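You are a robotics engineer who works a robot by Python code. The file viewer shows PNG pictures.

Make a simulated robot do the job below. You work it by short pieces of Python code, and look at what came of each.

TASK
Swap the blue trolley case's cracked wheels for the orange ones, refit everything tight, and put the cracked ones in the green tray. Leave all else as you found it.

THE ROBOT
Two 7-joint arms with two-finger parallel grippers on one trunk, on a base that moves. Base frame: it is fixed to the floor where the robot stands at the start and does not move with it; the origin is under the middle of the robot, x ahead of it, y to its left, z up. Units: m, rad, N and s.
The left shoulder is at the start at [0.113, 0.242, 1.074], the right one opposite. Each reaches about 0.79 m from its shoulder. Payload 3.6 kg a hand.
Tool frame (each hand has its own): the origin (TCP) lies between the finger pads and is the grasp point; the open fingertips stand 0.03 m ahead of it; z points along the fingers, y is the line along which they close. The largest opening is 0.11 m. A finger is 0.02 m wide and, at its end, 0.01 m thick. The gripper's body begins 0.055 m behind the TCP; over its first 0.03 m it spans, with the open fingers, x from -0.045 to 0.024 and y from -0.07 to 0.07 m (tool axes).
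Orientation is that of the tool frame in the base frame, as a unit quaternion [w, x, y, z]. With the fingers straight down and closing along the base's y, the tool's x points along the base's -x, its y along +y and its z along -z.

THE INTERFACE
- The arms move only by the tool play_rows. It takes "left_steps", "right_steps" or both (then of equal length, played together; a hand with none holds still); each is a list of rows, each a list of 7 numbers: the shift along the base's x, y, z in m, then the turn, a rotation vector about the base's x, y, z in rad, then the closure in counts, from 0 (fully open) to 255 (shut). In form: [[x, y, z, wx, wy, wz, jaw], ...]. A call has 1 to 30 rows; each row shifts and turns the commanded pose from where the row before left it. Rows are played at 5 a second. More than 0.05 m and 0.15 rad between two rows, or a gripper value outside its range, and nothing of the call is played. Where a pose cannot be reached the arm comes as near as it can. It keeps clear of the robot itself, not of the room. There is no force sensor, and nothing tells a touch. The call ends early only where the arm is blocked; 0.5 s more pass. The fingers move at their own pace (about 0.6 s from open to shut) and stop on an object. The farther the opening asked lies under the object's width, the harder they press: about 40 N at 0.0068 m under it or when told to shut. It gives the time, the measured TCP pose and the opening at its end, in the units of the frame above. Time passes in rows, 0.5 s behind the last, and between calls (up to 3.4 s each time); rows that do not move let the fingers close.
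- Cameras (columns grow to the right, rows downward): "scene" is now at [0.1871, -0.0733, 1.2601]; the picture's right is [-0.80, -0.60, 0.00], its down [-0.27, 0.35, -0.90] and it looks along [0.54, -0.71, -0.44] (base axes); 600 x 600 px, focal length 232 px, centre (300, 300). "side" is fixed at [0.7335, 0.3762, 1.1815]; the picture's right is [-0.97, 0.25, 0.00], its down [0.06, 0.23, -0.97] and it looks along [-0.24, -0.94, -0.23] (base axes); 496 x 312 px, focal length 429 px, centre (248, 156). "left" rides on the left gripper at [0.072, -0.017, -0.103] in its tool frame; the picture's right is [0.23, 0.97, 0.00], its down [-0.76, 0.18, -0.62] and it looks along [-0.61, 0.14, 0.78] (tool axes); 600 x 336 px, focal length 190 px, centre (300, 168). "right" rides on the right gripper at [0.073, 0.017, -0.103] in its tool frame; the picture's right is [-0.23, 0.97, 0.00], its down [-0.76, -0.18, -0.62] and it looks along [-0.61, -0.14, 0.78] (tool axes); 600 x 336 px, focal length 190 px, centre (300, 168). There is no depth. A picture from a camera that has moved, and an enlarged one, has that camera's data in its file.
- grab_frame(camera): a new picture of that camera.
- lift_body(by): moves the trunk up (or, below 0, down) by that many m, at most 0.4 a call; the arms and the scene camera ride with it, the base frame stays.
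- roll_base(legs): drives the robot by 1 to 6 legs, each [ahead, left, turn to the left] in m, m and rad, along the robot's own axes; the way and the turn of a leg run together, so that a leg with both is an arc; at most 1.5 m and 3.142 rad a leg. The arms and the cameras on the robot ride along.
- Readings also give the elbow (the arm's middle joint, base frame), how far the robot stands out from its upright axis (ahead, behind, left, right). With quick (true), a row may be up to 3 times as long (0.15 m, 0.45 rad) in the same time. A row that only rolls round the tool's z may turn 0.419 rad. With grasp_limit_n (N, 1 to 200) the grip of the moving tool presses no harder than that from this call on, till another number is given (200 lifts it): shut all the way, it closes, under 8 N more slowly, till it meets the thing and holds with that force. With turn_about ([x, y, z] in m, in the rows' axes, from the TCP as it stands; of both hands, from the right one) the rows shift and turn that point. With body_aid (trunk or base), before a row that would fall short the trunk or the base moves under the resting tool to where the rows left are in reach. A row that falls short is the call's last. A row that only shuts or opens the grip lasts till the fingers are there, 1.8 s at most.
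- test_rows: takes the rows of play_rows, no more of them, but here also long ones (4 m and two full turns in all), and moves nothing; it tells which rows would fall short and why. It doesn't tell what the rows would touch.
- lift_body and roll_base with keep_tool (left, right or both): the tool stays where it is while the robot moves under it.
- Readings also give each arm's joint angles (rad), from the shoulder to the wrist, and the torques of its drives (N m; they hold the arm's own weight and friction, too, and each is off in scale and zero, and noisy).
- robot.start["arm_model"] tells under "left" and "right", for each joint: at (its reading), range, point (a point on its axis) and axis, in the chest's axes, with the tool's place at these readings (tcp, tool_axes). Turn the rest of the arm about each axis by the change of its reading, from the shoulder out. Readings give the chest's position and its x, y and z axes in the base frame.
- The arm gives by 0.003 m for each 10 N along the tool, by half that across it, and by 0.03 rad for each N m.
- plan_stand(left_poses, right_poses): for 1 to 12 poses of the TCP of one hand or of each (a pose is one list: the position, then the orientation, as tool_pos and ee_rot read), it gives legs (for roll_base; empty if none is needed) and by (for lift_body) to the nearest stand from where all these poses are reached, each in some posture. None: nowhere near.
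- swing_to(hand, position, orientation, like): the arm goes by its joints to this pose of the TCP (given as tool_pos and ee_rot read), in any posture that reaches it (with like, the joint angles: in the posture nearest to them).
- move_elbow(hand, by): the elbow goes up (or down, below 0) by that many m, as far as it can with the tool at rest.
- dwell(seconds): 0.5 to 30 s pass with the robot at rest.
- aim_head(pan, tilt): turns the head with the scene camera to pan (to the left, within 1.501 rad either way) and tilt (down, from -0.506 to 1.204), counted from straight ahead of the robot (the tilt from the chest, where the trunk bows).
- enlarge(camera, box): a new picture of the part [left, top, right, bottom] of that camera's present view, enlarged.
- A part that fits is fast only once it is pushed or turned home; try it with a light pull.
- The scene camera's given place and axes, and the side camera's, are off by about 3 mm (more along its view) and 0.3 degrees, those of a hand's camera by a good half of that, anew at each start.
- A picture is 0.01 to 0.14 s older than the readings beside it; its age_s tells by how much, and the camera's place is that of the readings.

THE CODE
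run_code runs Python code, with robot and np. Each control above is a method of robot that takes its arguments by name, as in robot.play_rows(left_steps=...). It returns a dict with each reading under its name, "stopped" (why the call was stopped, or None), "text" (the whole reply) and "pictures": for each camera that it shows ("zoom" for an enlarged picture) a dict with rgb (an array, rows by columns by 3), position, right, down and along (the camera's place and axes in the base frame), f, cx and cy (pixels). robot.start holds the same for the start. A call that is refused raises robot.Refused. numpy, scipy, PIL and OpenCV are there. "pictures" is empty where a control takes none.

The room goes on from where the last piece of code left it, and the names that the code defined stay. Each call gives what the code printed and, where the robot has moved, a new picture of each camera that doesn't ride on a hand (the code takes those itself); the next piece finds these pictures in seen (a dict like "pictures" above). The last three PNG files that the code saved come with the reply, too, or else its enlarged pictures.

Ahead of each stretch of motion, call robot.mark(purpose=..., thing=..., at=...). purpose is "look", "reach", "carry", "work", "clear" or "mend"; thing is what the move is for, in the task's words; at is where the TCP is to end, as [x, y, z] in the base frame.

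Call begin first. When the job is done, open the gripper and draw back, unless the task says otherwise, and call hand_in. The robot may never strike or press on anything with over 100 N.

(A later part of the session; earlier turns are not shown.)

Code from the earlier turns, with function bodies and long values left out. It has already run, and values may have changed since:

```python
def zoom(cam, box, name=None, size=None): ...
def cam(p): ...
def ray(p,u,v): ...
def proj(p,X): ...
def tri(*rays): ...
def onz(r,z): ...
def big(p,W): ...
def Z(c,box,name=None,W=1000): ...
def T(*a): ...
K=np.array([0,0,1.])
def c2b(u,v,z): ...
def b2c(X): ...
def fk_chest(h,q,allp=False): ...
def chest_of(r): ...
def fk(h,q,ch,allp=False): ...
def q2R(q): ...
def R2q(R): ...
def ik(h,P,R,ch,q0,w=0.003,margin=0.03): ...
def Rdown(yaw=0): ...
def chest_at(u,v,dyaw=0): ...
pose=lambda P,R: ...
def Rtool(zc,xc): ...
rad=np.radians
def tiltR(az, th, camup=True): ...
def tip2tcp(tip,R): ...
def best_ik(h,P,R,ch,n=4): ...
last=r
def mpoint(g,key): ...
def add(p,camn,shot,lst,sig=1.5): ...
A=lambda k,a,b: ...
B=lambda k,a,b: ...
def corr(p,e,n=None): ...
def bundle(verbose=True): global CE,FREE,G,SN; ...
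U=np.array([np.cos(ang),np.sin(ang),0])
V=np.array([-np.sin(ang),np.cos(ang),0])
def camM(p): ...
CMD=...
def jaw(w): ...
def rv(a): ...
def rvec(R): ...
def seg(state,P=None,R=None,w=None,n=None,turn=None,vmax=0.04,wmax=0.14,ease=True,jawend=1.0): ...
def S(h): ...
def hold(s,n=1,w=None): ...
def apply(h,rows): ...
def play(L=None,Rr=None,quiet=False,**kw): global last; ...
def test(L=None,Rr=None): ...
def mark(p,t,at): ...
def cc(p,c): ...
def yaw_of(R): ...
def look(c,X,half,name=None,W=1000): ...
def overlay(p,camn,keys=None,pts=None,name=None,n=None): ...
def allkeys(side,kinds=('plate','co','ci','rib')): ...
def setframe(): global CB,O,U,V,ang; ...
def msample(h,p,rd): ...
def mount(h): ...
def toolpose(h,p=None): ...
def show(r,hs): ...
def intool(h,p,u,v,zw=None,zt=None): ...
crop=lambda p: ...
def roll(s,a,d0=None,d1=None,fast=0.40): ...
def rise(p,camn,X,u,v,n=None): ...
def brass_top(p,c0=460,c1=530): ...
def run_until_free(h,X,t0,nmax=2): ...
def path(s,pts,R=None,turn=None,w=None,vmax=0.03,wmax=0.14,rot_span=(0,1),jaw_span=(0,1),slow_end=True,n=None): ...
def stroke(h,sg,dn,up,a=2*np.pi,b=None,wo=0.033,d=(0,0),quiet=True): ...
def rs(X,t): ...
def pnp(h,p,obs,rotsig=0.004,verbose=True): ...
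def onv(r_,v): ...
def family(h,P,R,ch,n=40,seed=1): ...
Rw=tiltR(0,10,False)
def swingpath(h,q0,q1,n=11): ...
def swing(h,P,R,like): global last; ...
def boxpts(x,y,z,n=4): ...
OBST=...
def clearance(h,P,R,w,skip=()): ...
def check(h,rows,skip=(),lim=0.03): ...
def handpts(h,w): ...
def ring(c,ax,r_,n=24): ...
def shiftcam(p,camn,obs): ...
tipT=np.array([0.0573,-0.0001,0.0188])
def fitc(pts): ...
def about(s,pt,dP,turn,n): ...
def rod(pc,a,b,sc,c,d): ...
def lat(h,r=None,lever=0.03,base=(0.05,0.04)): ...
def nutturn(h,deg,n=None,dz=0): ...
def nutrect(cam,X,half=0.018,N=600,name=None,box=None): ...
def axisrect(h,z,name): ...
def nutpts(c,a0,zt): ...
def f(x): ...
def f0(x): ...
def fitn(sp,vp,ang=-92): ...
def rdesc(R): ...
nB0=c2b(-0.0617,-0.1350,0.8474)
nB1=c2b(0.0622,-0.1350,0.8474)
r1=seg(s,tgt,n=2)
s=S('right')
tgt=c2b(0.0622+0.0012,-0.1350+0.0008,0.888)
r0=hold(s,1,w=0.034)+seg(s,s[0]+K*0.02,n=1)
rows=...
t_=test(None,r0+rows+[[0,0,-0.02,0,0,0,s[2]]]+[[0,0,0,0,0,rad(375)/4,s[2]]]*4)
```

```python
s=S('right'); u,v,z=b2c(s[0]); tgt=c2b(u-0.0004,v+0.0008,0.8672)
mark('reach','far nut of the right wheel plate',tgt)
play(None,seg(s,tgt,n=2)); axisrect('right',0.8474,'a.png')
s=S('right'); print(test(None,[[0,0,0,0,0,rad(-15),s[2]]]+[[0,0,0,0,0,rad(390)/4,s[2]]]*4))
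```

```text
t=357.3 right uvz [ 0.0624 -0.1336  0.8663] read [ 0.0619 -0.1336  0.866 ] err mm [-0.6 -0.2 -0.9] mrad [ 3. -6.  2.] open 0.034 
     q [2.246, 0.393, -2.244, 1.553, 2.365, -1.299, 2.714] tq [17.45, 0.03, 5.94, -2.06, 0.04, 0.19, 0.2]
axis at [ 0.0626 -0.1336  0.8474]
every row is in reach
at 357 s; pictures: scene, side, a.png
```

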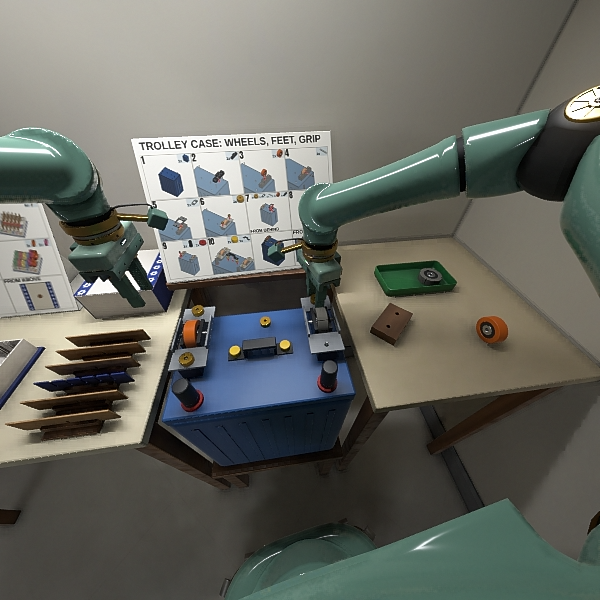

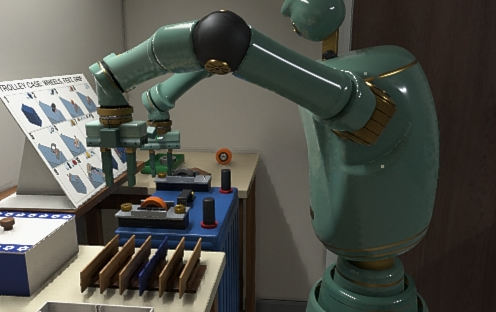

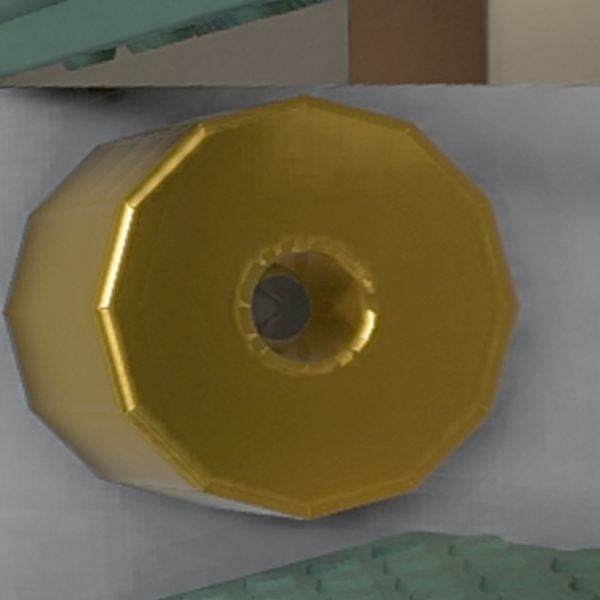

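```python
s=S('right'); mark('work','far nut of the right wheel plate',s[0]+K*0.007)
rows=hold(s,1,w=0.016)+seg(s,s[0]-U*0.0003-V*0.0002,turn=[0,0,rad(20)],n=3,ease=False)+roll(s,rad(355),d1=[0,0,0.0008])
play(None,rows); print(lat('right',base=(0.05,0.2)),last['right_elbow']); look('side',nB1,16,'c.png')
assert last['right_opening']<0.0244
stroke('right',1,0.0,0.001,a=rad(360),b=rad(360)); print(lat('right',base=(0.05,0.2)),last['right_elbow'])
stroke('right',1,0.0,0.001,a=rad(390),b=rad(390)); print(lat('right',base=(0.05,0.2)),last['right_elbow'])
look('side',nB1,16,'b.png')
stroke('right',1,0.0,0.004,a=rad(390),b=rad(390)); print(lat('right',base=(0.05,0.2)),last['right_elbow'])
look('side',nB1,16,'a.png');
```

```text
t=362.2 right uvz [ 0.0617 -0.1339  0.8681] read [ 0.0622 -0.133   0.8685] err mm [-1.  -0.3  0.1] mrad [2. 1. 5.] open 0.0239 
     q [1.311, 0.354, -0.817, 1.553, 2.244, -2.803, -3.018] tq [16.88, -0.1, 6.5, 4.38, 0.59, 0.25, 0.12]
[6.3 4.5] [0.4486, -0.9758, 0.9427]
t=371.1 right uvz [ 0.0624 -0.1348  0.8694] read [ 0.063  -0.1338  0.8696] err mm [-0.3 -1.2  0.4] mrad [ 1. -6. -3.] open 0.0241 
     q [1.316, 0.354, -0.819, 1.557, 2.248, -2.803, -3.005] tq [16.73, -0.53, 5.64, 4.15, 0.39, 0.19, 0.14]
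[4.3 3.4] [0.449, -0.9745, 0.939]
t=380.2 right uvz [ 0.0609 -0.1332  0.8702] read [ 0.0629 -0.1337  0.8701] err mm [-1.8  0.4  0.2] mrad [-1. -3.  5.] open 0.024 
     q [1.316, 0.354, -0.819, 1.553, 2.253, -2.808, -3.011] tq [16.77, 1.01, 6.01, 3.45, -0.12, -0.33, 0.12]
[2.7 5.6] [0.4481, -0.9744, 0.9447]
t=389.8 right uvz [ 0.0623 -0.1339  0.8735] read [ 0.0619 -0.1343  0.8752] err mm [-0.4 -0.3 -0.5] mrad [ 7. -4.  3.] open 0.0238 
     q [1.328, 0.36, -0.826, 1.552, 2.253, -2.791, -3.018] tq [17.32, 0.13, 5.75, 3.99, 0.06, 0.19, 0.17]
[0.2 0.2] [0.4508, -0.9762, 0.9441]
at 390 s; pictures: scene, side, c.png, b.png, a.png
```

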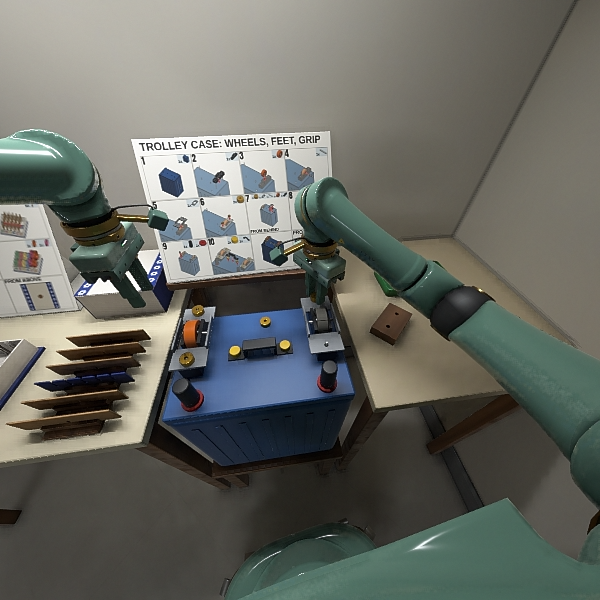

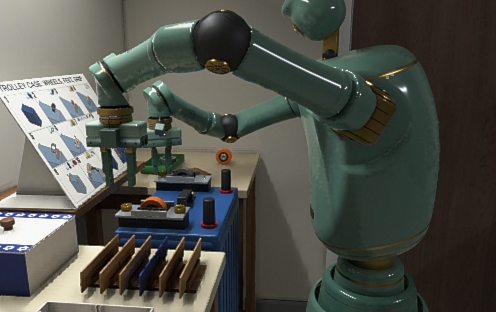

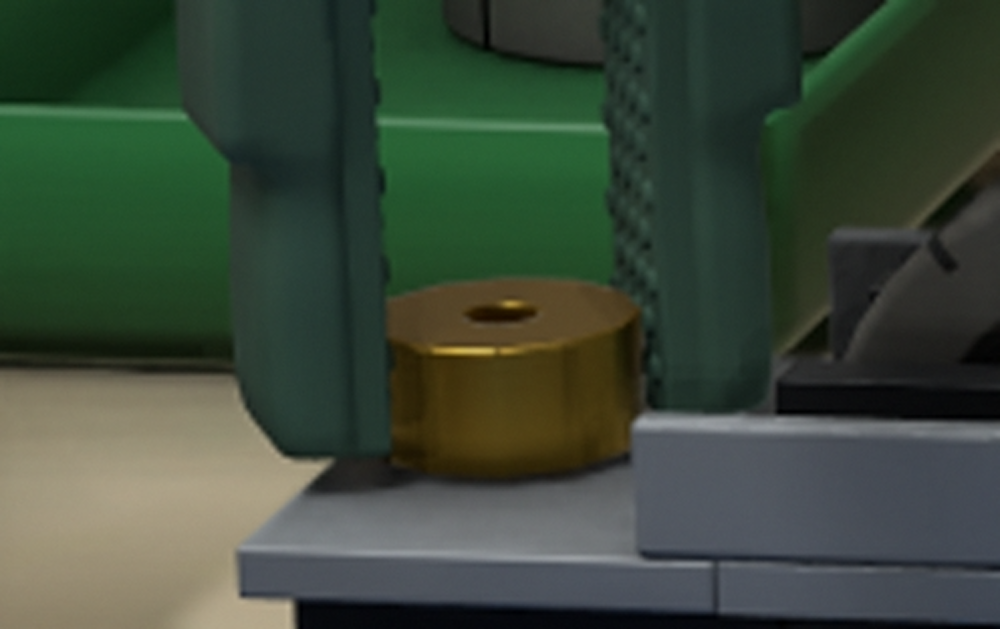

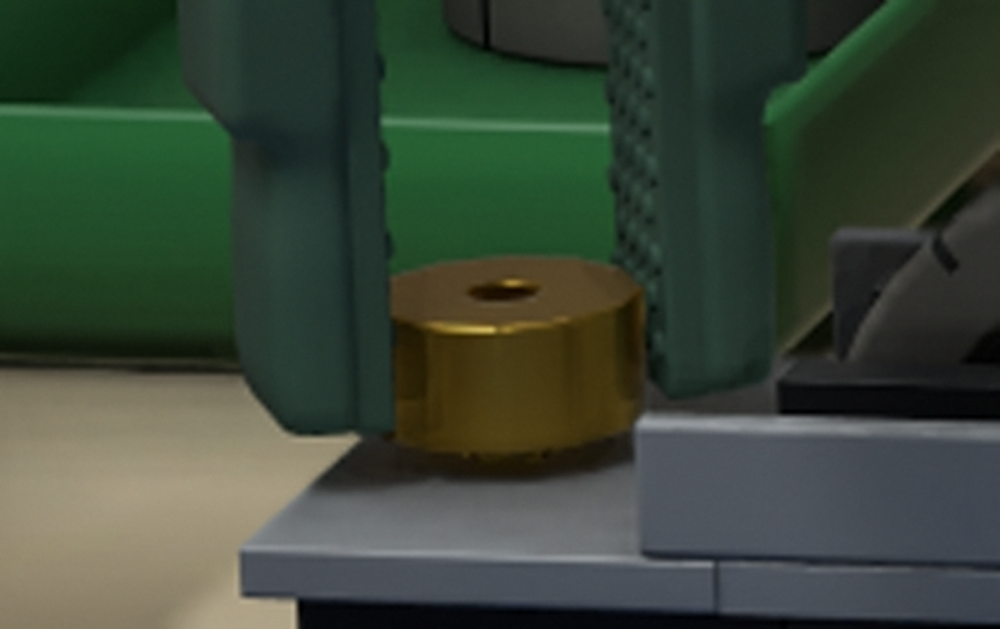

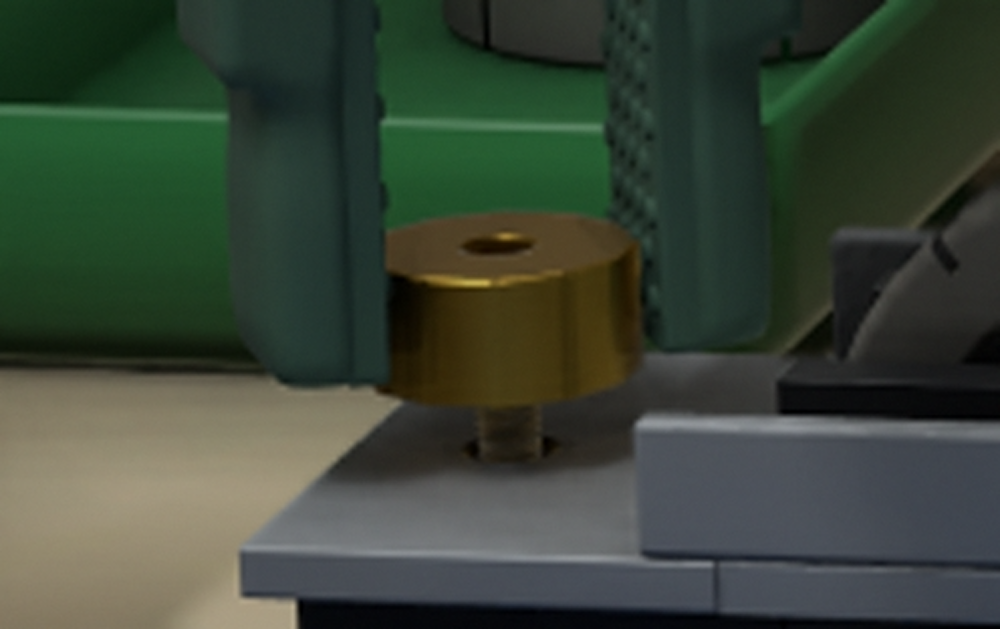

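```python
s=S('right'); tgt=c2b(0.040,-0.059,0.8320); u,v,z=b2c(s[0])
r0=seg(s,s[0]+K*0.012,n=1)
rows=path(s,[c2b(0.06,-0.10,0.893),c2b(0.045,-0.066,0.884),c2b(0.040,-0.059,0.868),tgt+K*0.012],turn=[0,0,rad(-210)],rot_span=(0.0,0.85),vmax=0.03,wmax=0.38)
r1=seg(s,tgt,n=2)
print(len(rows),check('right',r0+rows+r1,skip=('case',))); t_=test(None,r0+rows+r1); print(t_)
if t_.startswith('every'):
    mark('carry','far nut of the right wheel plate',tgt); play(None,r0+rows+r1,quick=True)
    look('side',tgt-K*0.025,20,'a.png'); axisrect('right',0.8135,'c.png')
```

```text
13 {'hB': (0.003, 0), 'wB': (0.01, 0)}
every row is in reach
t=393.5 right uvz [ 0.039  -0.0606  0.833 ] read [ 0.0377 -0.0596  0.8331] err mm [-1.  -1.6  1. ] mrad [-3.  3.  0.] open 0.0238 
     q [1.758, 0.34, -1.621, 1.491, 2.068, -1.801, 0.264] tq [17.3, -0.76, 7.33, 0.49, 0.04, 0.17, 0.1]
axis at [ 0.0389 -0.0607  0.8135]
at 393 s; pictures: scene, side, a.png, c.png
```

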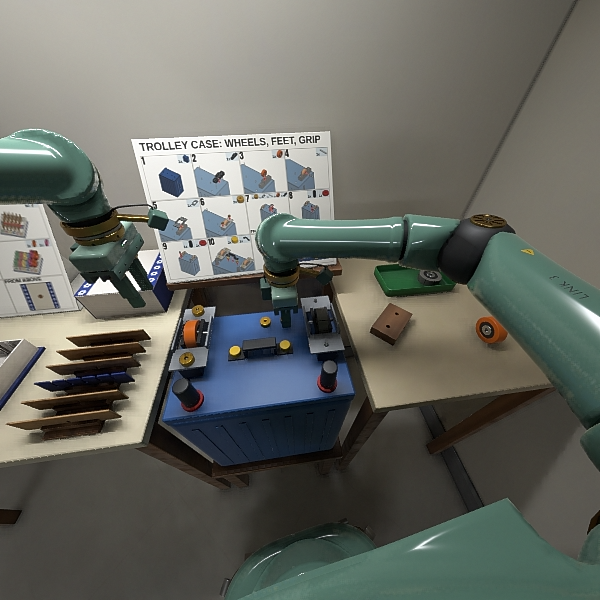

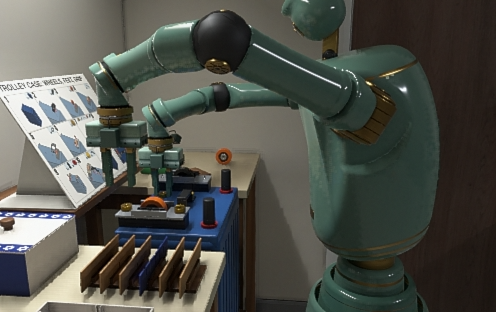

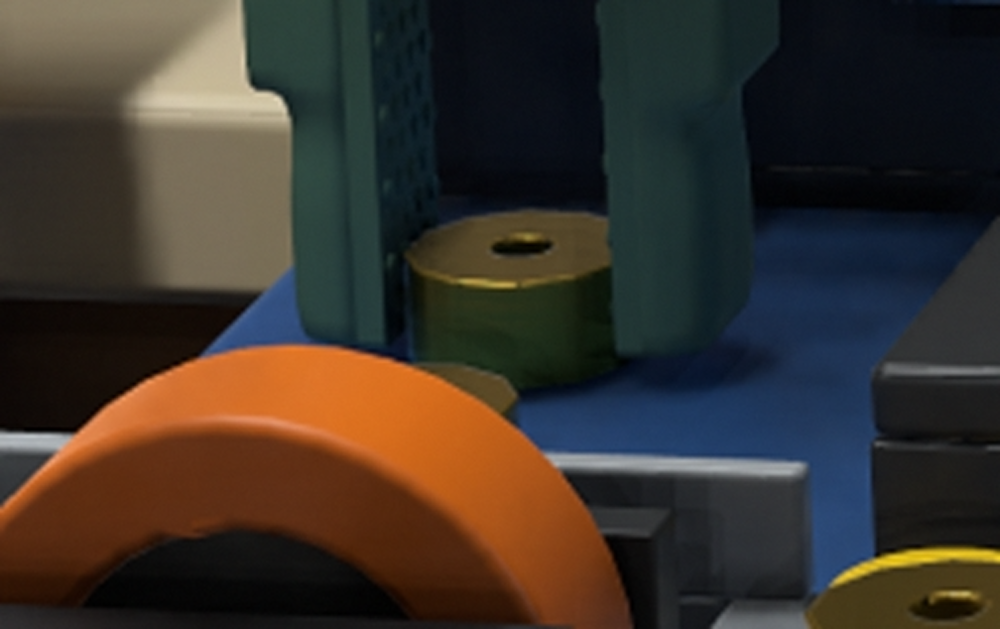

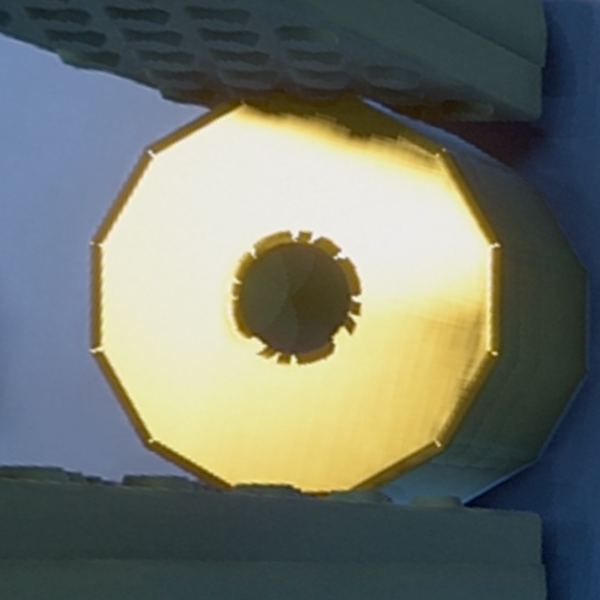

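```python
s=S('right'); tgt=c2b(0.0010,-0.1345,0.882)
r0=hold(s,1,w=0.036)+seg(s,s[0]+K*0.025,n=1)
rows=path(s,[c2b(0.035,-0.065,0.895),c2b(0.015,-0.105,0.912),c2b(0.001,-0.1345,0.908)],R=Rdown(0),w=0.082,rot_span=(0.1,1),jaw_span=(0.1,0.8),vmax=0.03,wmax=0.28)
r1=seg(s,tgt,n=2)
print(len(rows),check('right',r0+rows+r1,skip=('case',))); t_=test(None,r0+rows+r1); print(t_)
if t_.startswith('every'):
    mark('reach','right wheel plate',tgt); play(None,r0+rows+r1,quick=True)
    p=Z('right',[150,40,450,208],None,W=1200); overlay(p,'right',keys=allkeys('B'),name='a.png')
    cB=c2b(0,-0.1349,0.84)
    ps=look('side',cB,35); overlay(ps,'side',keys=allkeys('B'),name='b.png'); pc=look('scene',cB,50); overlay(pc,'scene',keys=allkeys('B'),name='c.png')
```

```text
8 {'hB': (0.008, 11), 'wB': (0.014, 7)}
every row is in reach
t=396.6 right uvz [ 0.0004 -0.135   0.8824] read [ 0.0006 -0.137   0.8826] err mm [-0.6 -0.5  0.4] mrad [ 5.  1. -3.] open 0.0821 
     q [2.117, 0.578, -1.936, 1.838, 2.21, -1.559, 1.77] tq [15.49, -1.14, 7.17, -1.24, 0.23, 0.04, 0.09]
at 397 s; pictures: scene, side, a.png, b.png, c.png
```

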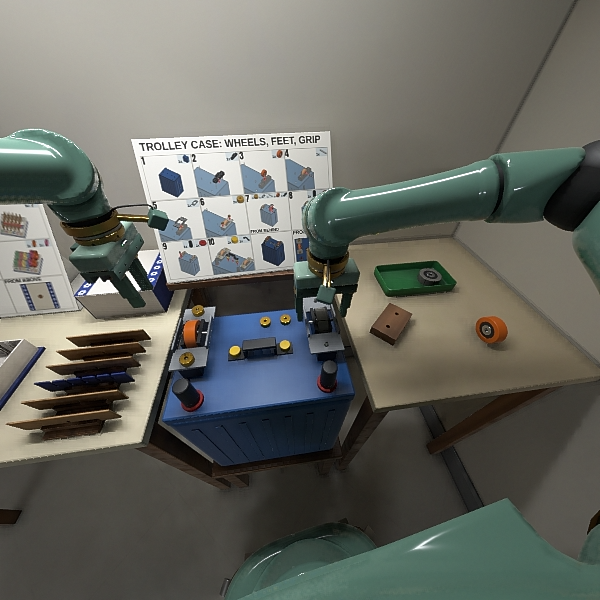

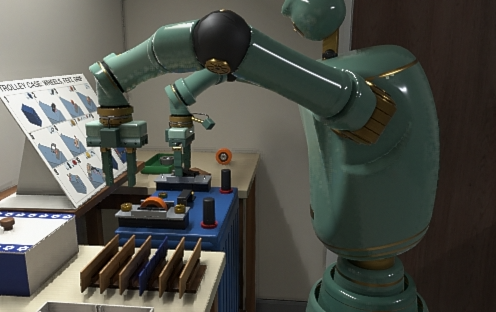

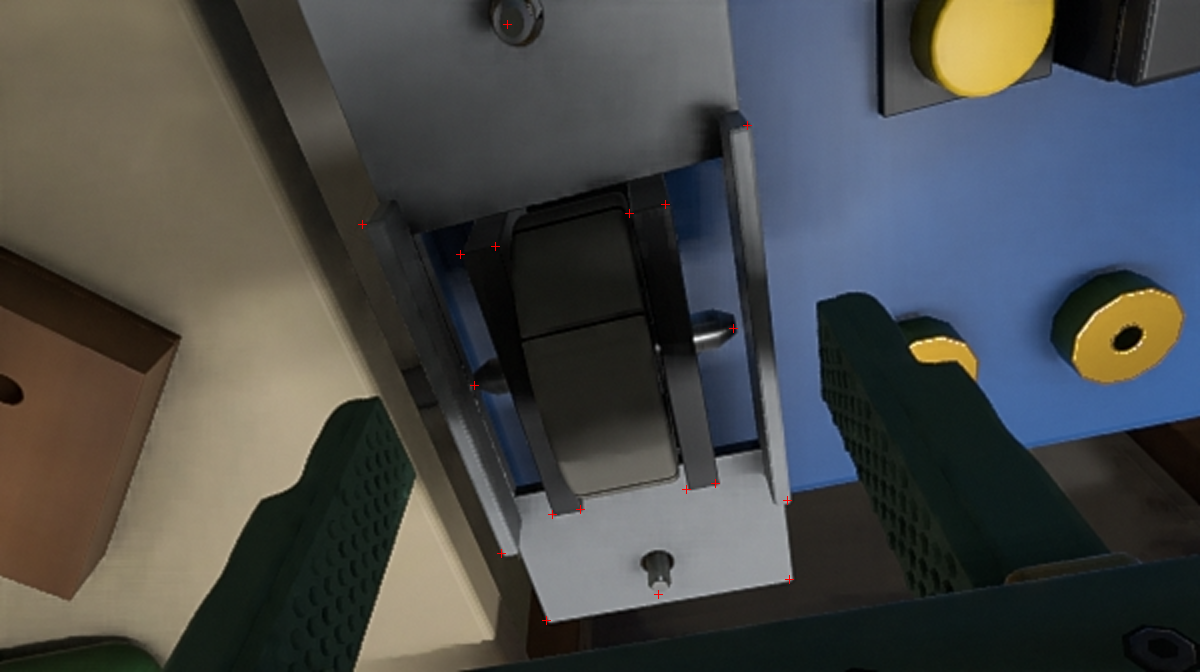

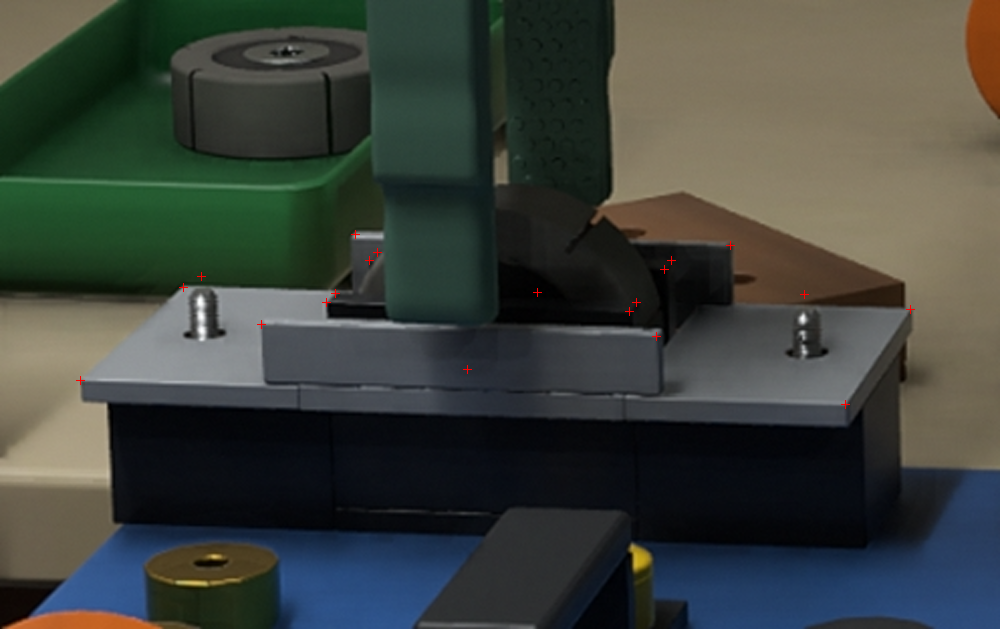

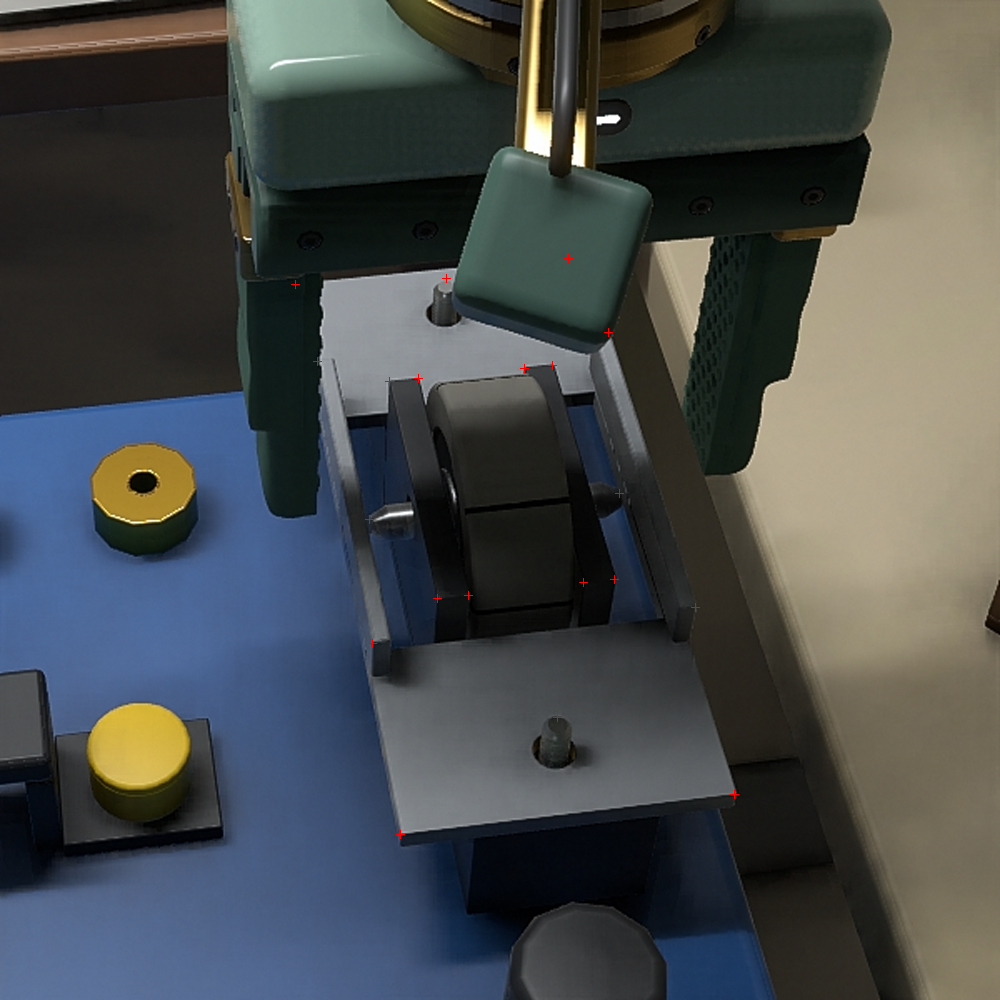

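```python
s=S('right'); u,v,z=b2c(s[0]); tgt=c2b(u-0.0003,v+0.0007,0.8632)
mark('reach','right wheel plate',tgt)
play(None,seg(s,tgt,n=2),quiet=True)
s=S('right'); play(None,hold(s,1,w=0.058),grasp_limit_n=25); plate_grasp=(CMD['right'][0].copy(),toolpose('right'))
pg=Z('right',[150,40,450,208],'b.png',W=1200)
assert 0.065<last['right_opening']<0.070
s=S('right'); mark('carry','right wheel plate',s[0]+K*0.018)
play(None,seg(s,s[0]+K*0.005,n=1)+seg(s,s[0]+K*0.013,n=2))
Z('right',[150,40,450,208],'a.png',W=1200); look('side',cB,35,'c.png');
```

```text
t=398.3 right uvz [-0.0005 -0.1332  0.8633] read [-0.0008 -0.1333  0.8634] err mm [-1.2  0.6  0.1] mrad [ 7.  0. -1.] open 0.0672 
     q [2.077, 0.571, -1.943, 1.833, 2.161, -1.529, 1.768] tq [14.71, -0.88, 6.93, -0.85, 0.07, 0.19, 0.13]
t=399.4 right uvz [-0.0012 -0.1328  0.8802] read [ 0.0002 -0.1337  0.8815] err mm [-1.9  1.  -1. ] mrad [ 6.  3. -2.] open 0.0671 
     q [2.112, 0.574, -1.936, 1.834, 2.208, -1.557, 1.77] tq [15.94, -0.33, 7.07, -0.84, 0.15, 0.12, 0.18]
at 399 s; pictures: scene, side, b.png, a.png, c.png
```

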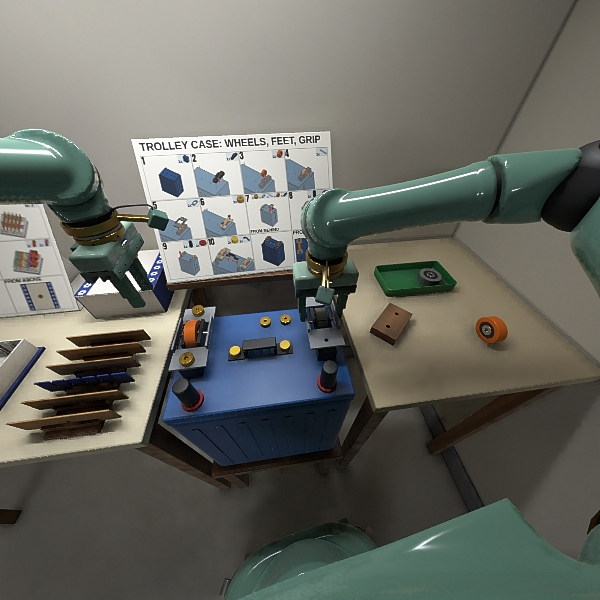

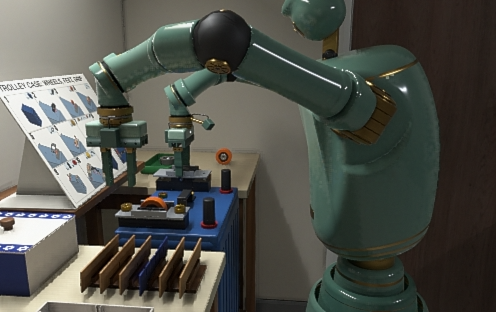

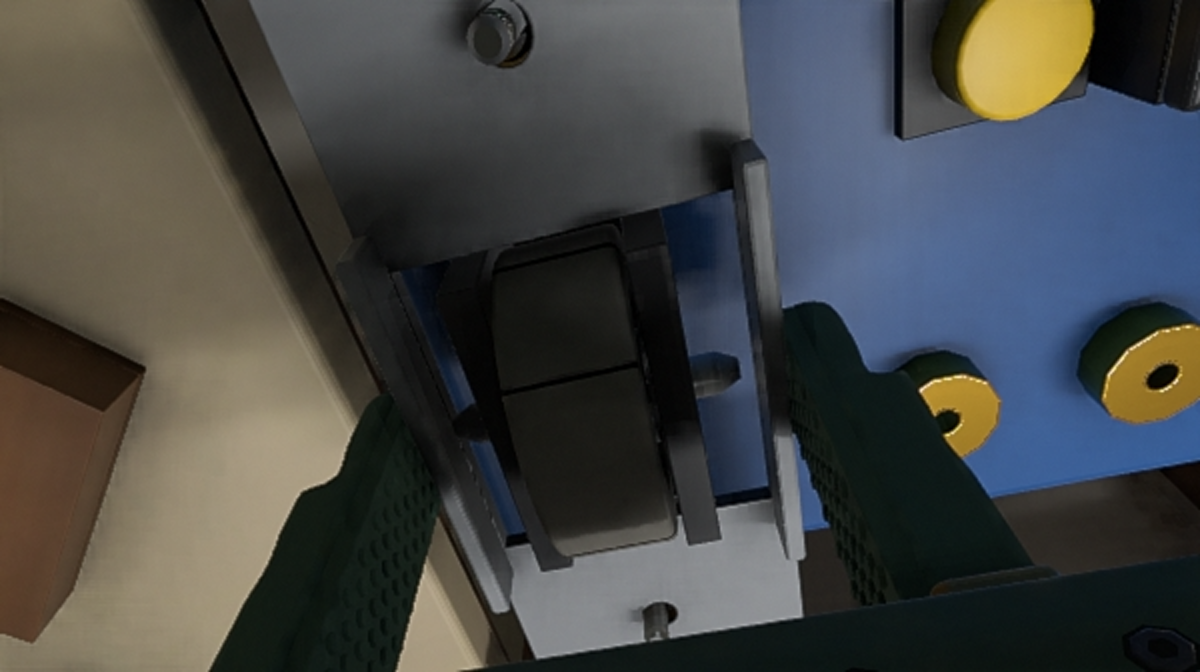

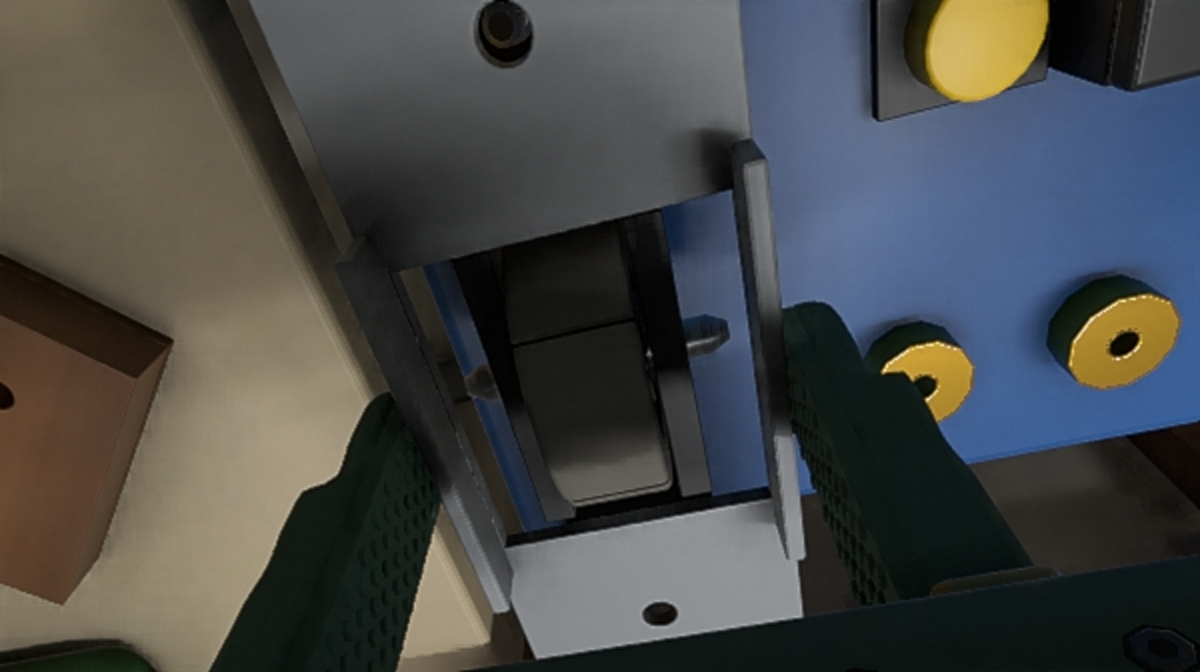

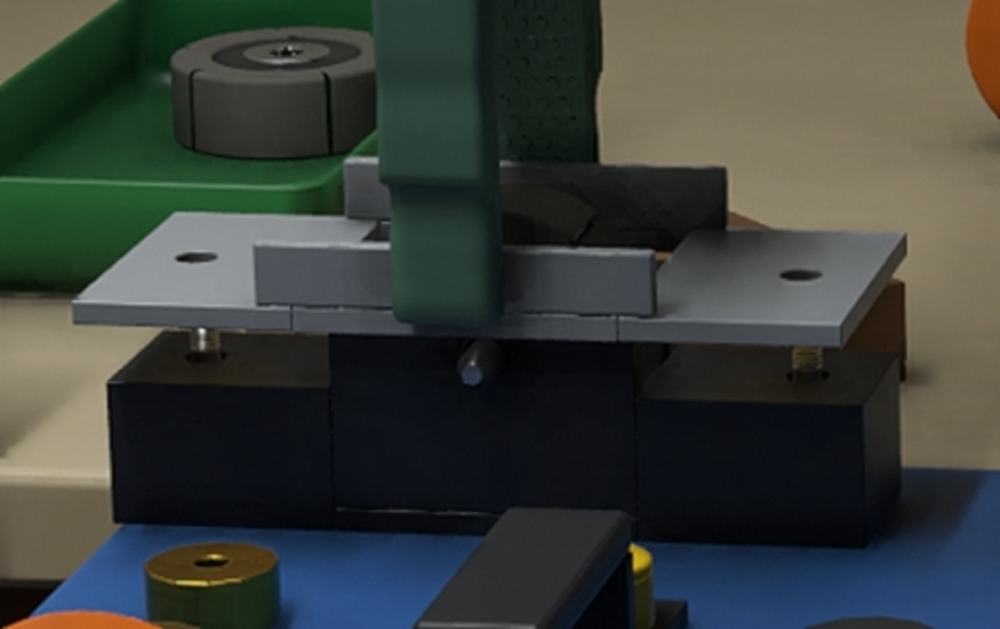

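```python
s=S('right'); u,v,z=b2c(s[0]); tgt=c2b(-0.109,0.001,0.8330)
r0=seg(s,c2b(u,v,0.912),n=2)
rows=path(s,[c2b(-0.015,-0.11,0.925),c2b(-0.095,-0.015,0.922),c2b(-0.109,0.001,0.905)],turn=[0,0,rad(90)],rot_span=(0.0,0.95),vmax=0.03,wmax=0.145,slow_end=False)
r1=seg(s,tgt+K*0.008,n=3,ease=False)+seg(s,tgt,n=2)
print(len(rows),check('right',r0+rows+r1,skip=('case',))); t_=test(None,r0+rows+r1); print(t_)
if t_.startswith('every'):
    mark('carry','right wheel plate',tgt); play(None,r0+rows+r1)
    look('side',tgt-K*0.025,35,'a.png'); look('scene',tgt-K*0.025,60,'b.png')
```

```text
13 {'hB': (0.012, 0), 'wB': (0.016, 0), 'handle': (0.012, 17)}
every row is in reach
t=403.7 right uvz [-0.1096  0.0022  0.8346] read [-0.1098  0.0018  0.8335] err mm [-0.6  1.2  1.6] mrad [-2.  7. -4.] open 0.0671 
     q [1.801, 0.204, -1.702, 1.887, 2.042, -1.744, 0.773] tq [13.7, -0.15, 5.57, 1.01, 0.17, 0.19, 0.16]
at 404 s; pictures: scene, side, a.png, b.png
```

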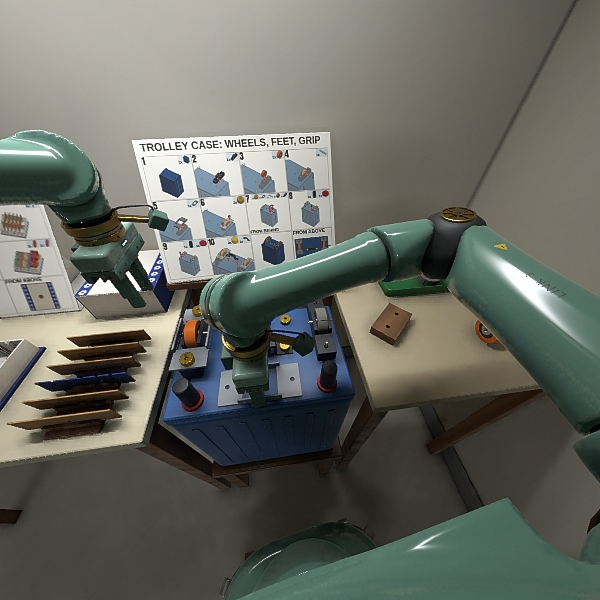

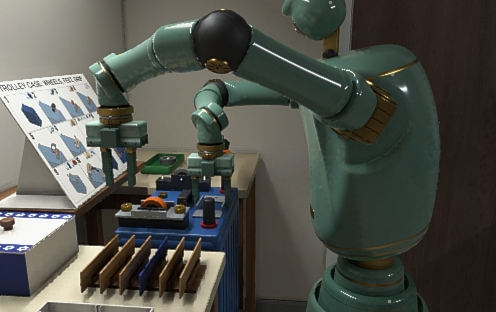

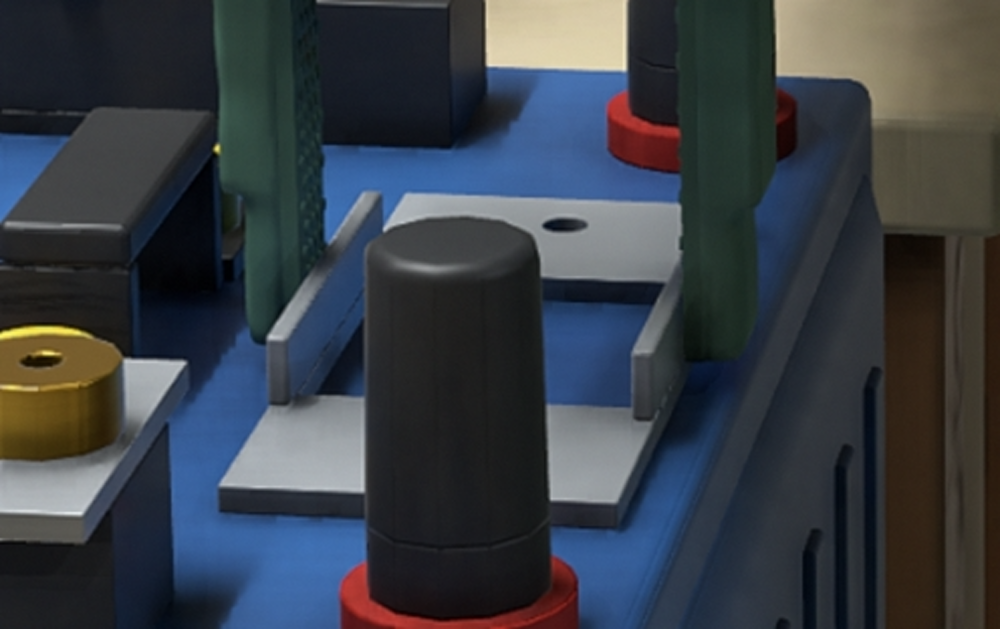

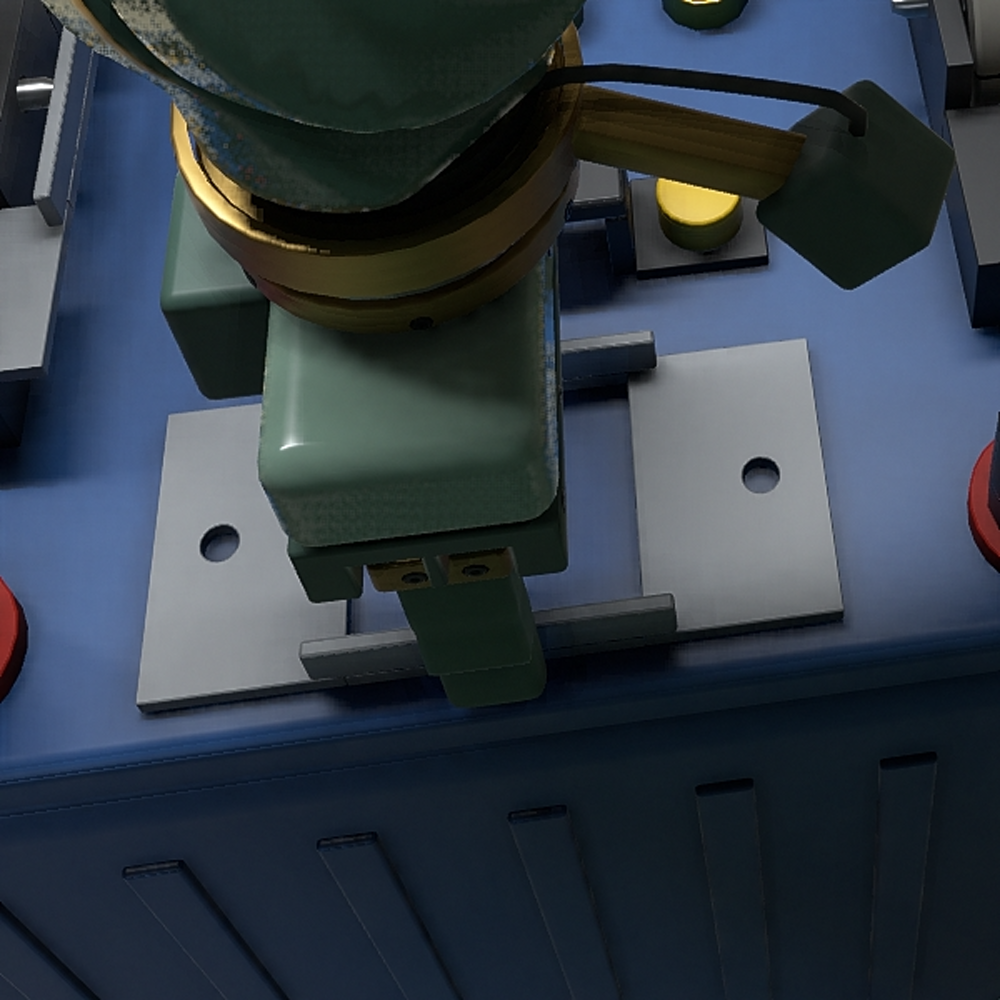

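```python
plate_park=(CMD['right'][0].copy(),CMD['right'][1].copy())
s=S('right'); tgt=c2b(-0.02,-0.35,0.94)
r0=hold(s,1,w=0.079)+seg(s,s[0]+K*0.04,n=2)
rows=path(s,[c2b(-0.10,-0.02,0.915),c2b(-0.07,-0.15,0.945),tgt],R=Rw,w=0.036,rot_span=(0.1,1),jaw_span=(0.2,0.7),vmax=0.045,wmax=0.145)
print(len(rows),check('right',r0+rows,skip=('case',))); t_=test(None,r0+rows); print(t_)
if t_.startswith('every'):
    mark('clear','right wheel plate',tgt); play(None,r0+rows,grasp_limit_n=200)
ps=look('side',cB,25,'a.png'); pc=look('scene',cB,30,'b.png')
s=S('left'); print(test(seg(s,c2b(-0.0015,-0.1057,0.8555),vmax=0.3)))
```

```text
14 {'handle': (0.002, 0)}
every row is in reach
t=407.8 right uvz [-0.0218 -0.3485  0.9386] read [-0.021  -0.3493  0.9398] err mm [-1.8  1.5 -1.4] mrad [ 6.  3. -2.] open 0.0361 
     q [2.229, 1.311, -1.826, 2.138, 2.162, -1.834, 1.517] tq [10.55, -4.38, 7.04, -0.88, 0.07, 0.06, 0.15]
every row is in reach
at 408 s; pictures: scene, side, a.png, b.png
```

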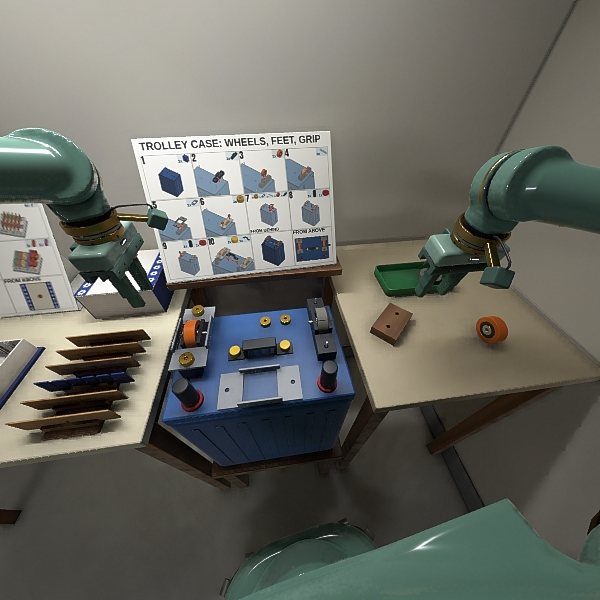

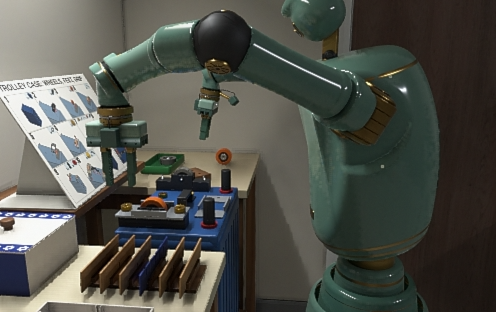

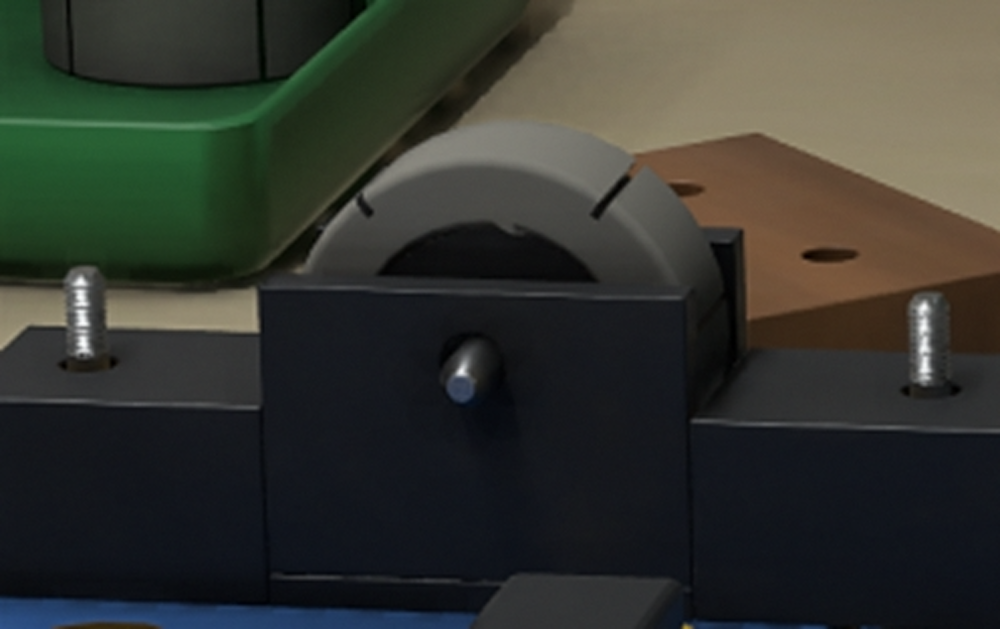

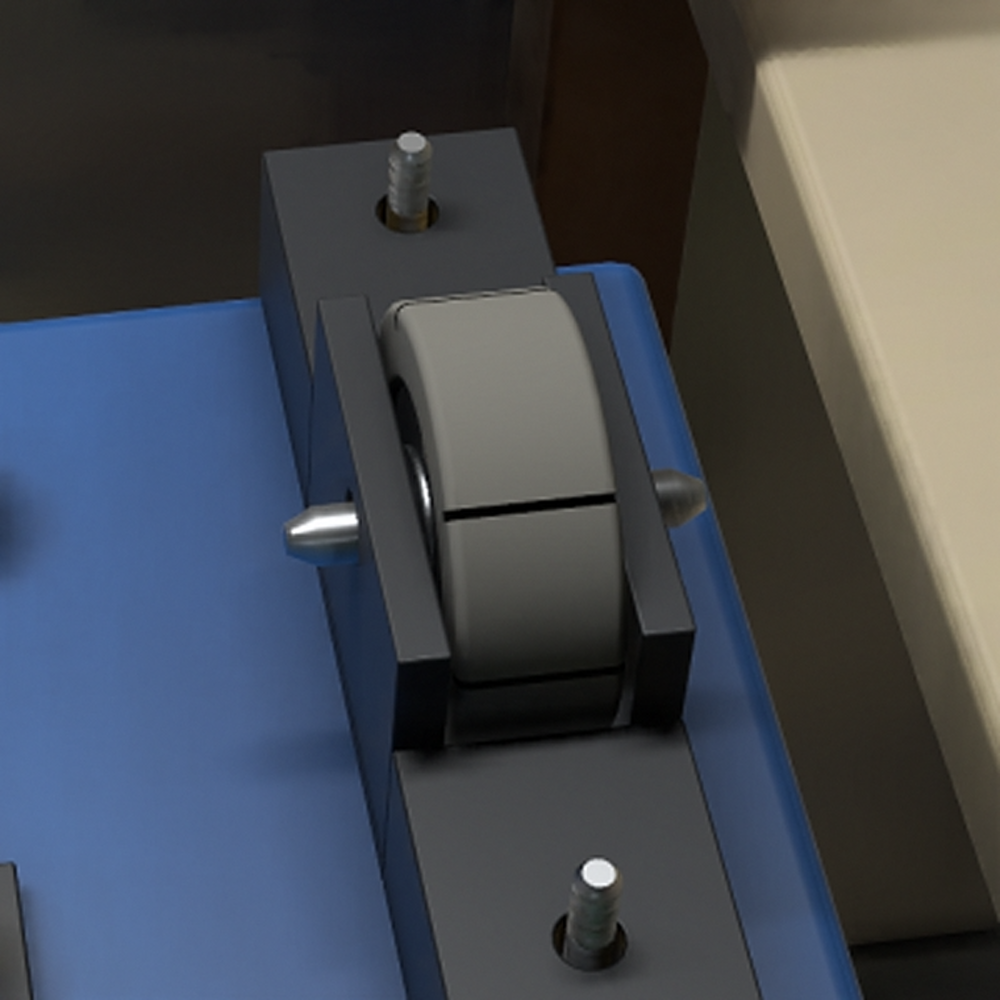

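```python
a=cc(ps,'side'); b=cc(pc,'scene')
for n_,sp,cp in [('tip',(461,388),(286,538)),('stud far',(85,270),(412,141)),('stud near',(929,297),(599,872)),('cheek near',(686,298),(399,662)),('cheek far',(259,291),(319,299))]:
    X,e=tri(ray(a,*sp),ray(b,*cp)); print(n_,b2c(X),e)
print(tipT)
s=S('left'); tgt=c2b(-0.0005,-0.1025,0.885)
rows=path(s,[c2b(0.02,0.10,0.95),c2b(0.0,-0.06,0.93),c2b(-0.0005,-0.098,0.91),tgt],w=0.02,jaw_span=(0,0.5),vmax=0.045)
OBST['hB']=((-0.077,0.077),(-0.1536,-0.1162),(0.8,0.848)); OBST['hA']=((-0.077,0.077),(0.101,0.169),(0.8,0.848)); OBST['wA']=((-0.025,0.025),(0.123,0.147),(0.8,0.868))
print(len(rows),check('left',rows,skip=('case',)),test(rows))
```

```text
tip [-0.0007 -0.1073  0.837 ] [0.2, 0.2]
stud far [ 0.0618 -0.1351  0.8445] [0.2, 0.2]
stud near [-0.062  -0.1352  0.8442] [0.3, 0.3]
cheek near [-0.0312 -0.1163  0.8485] [0.3, 0.3]
cheek far [ 0.0307 -0.1165  0.8477] [0.4, 0.4]
[ 0.0573 -0.0001  0.0188]
10 {'wB': (0.011, 9), 'hB': (0.009, 9)} every row is in reach
at 408 s; pictures: scene, side
```

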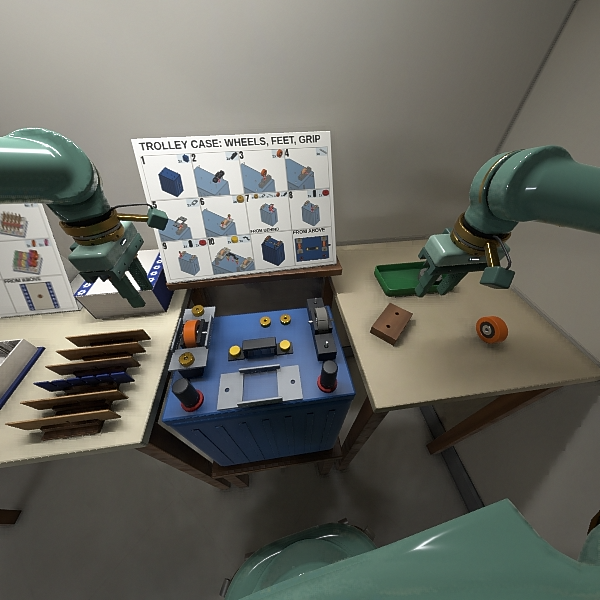

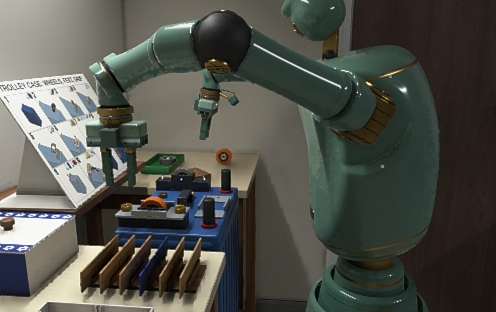

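```python
s=S('left'); tgt=c2b(-0.0004,-0.1025,0.8550)
rows=path(s,[c2b(0.02,0.10,0.95),c2b(0.0,-0.06,0.93),c2b(-0.0004,-0.098,0.905),c2b(-0.0004,-0.1015,0.88)],w=0.02,jaw_span=(0,0.5),vmax=0.045,slow_end=False)+seg(s,tgt,n=3,ease=False)
mark('reach','axle of the right wheel',tgt); play(rows)
ps=look('side',cB,25,'a.png'); pc=look('scene',c2b(0,-0.115,0.84),25,'b.png')
pl=Z('left',[150,0,450,168],None,W=1200); overlay(pl,'left',keys=allkeys('B',kinds=('co','ci'))+[B('stud',1,0),B('stud',-1,0)],name='c.png');
```

```text
t=410.5 left uvz [-0.     -0.1031  0.8585] read [ 0.0007 -0.1023  0.8574] err mm [ 0.4 -0.6  3.5] mrad [-0.  3.  6.] open 0.0201 
     q [2.21, -0.29, -2.197, 1.175, 2.621, -1.306, 3.0] tq [15.17, 4.9, 4.13, -3.94, -0.02, 0.1, -0.13]
at 411 s; pictures: scene, side, a.png, b.png, c.png
```

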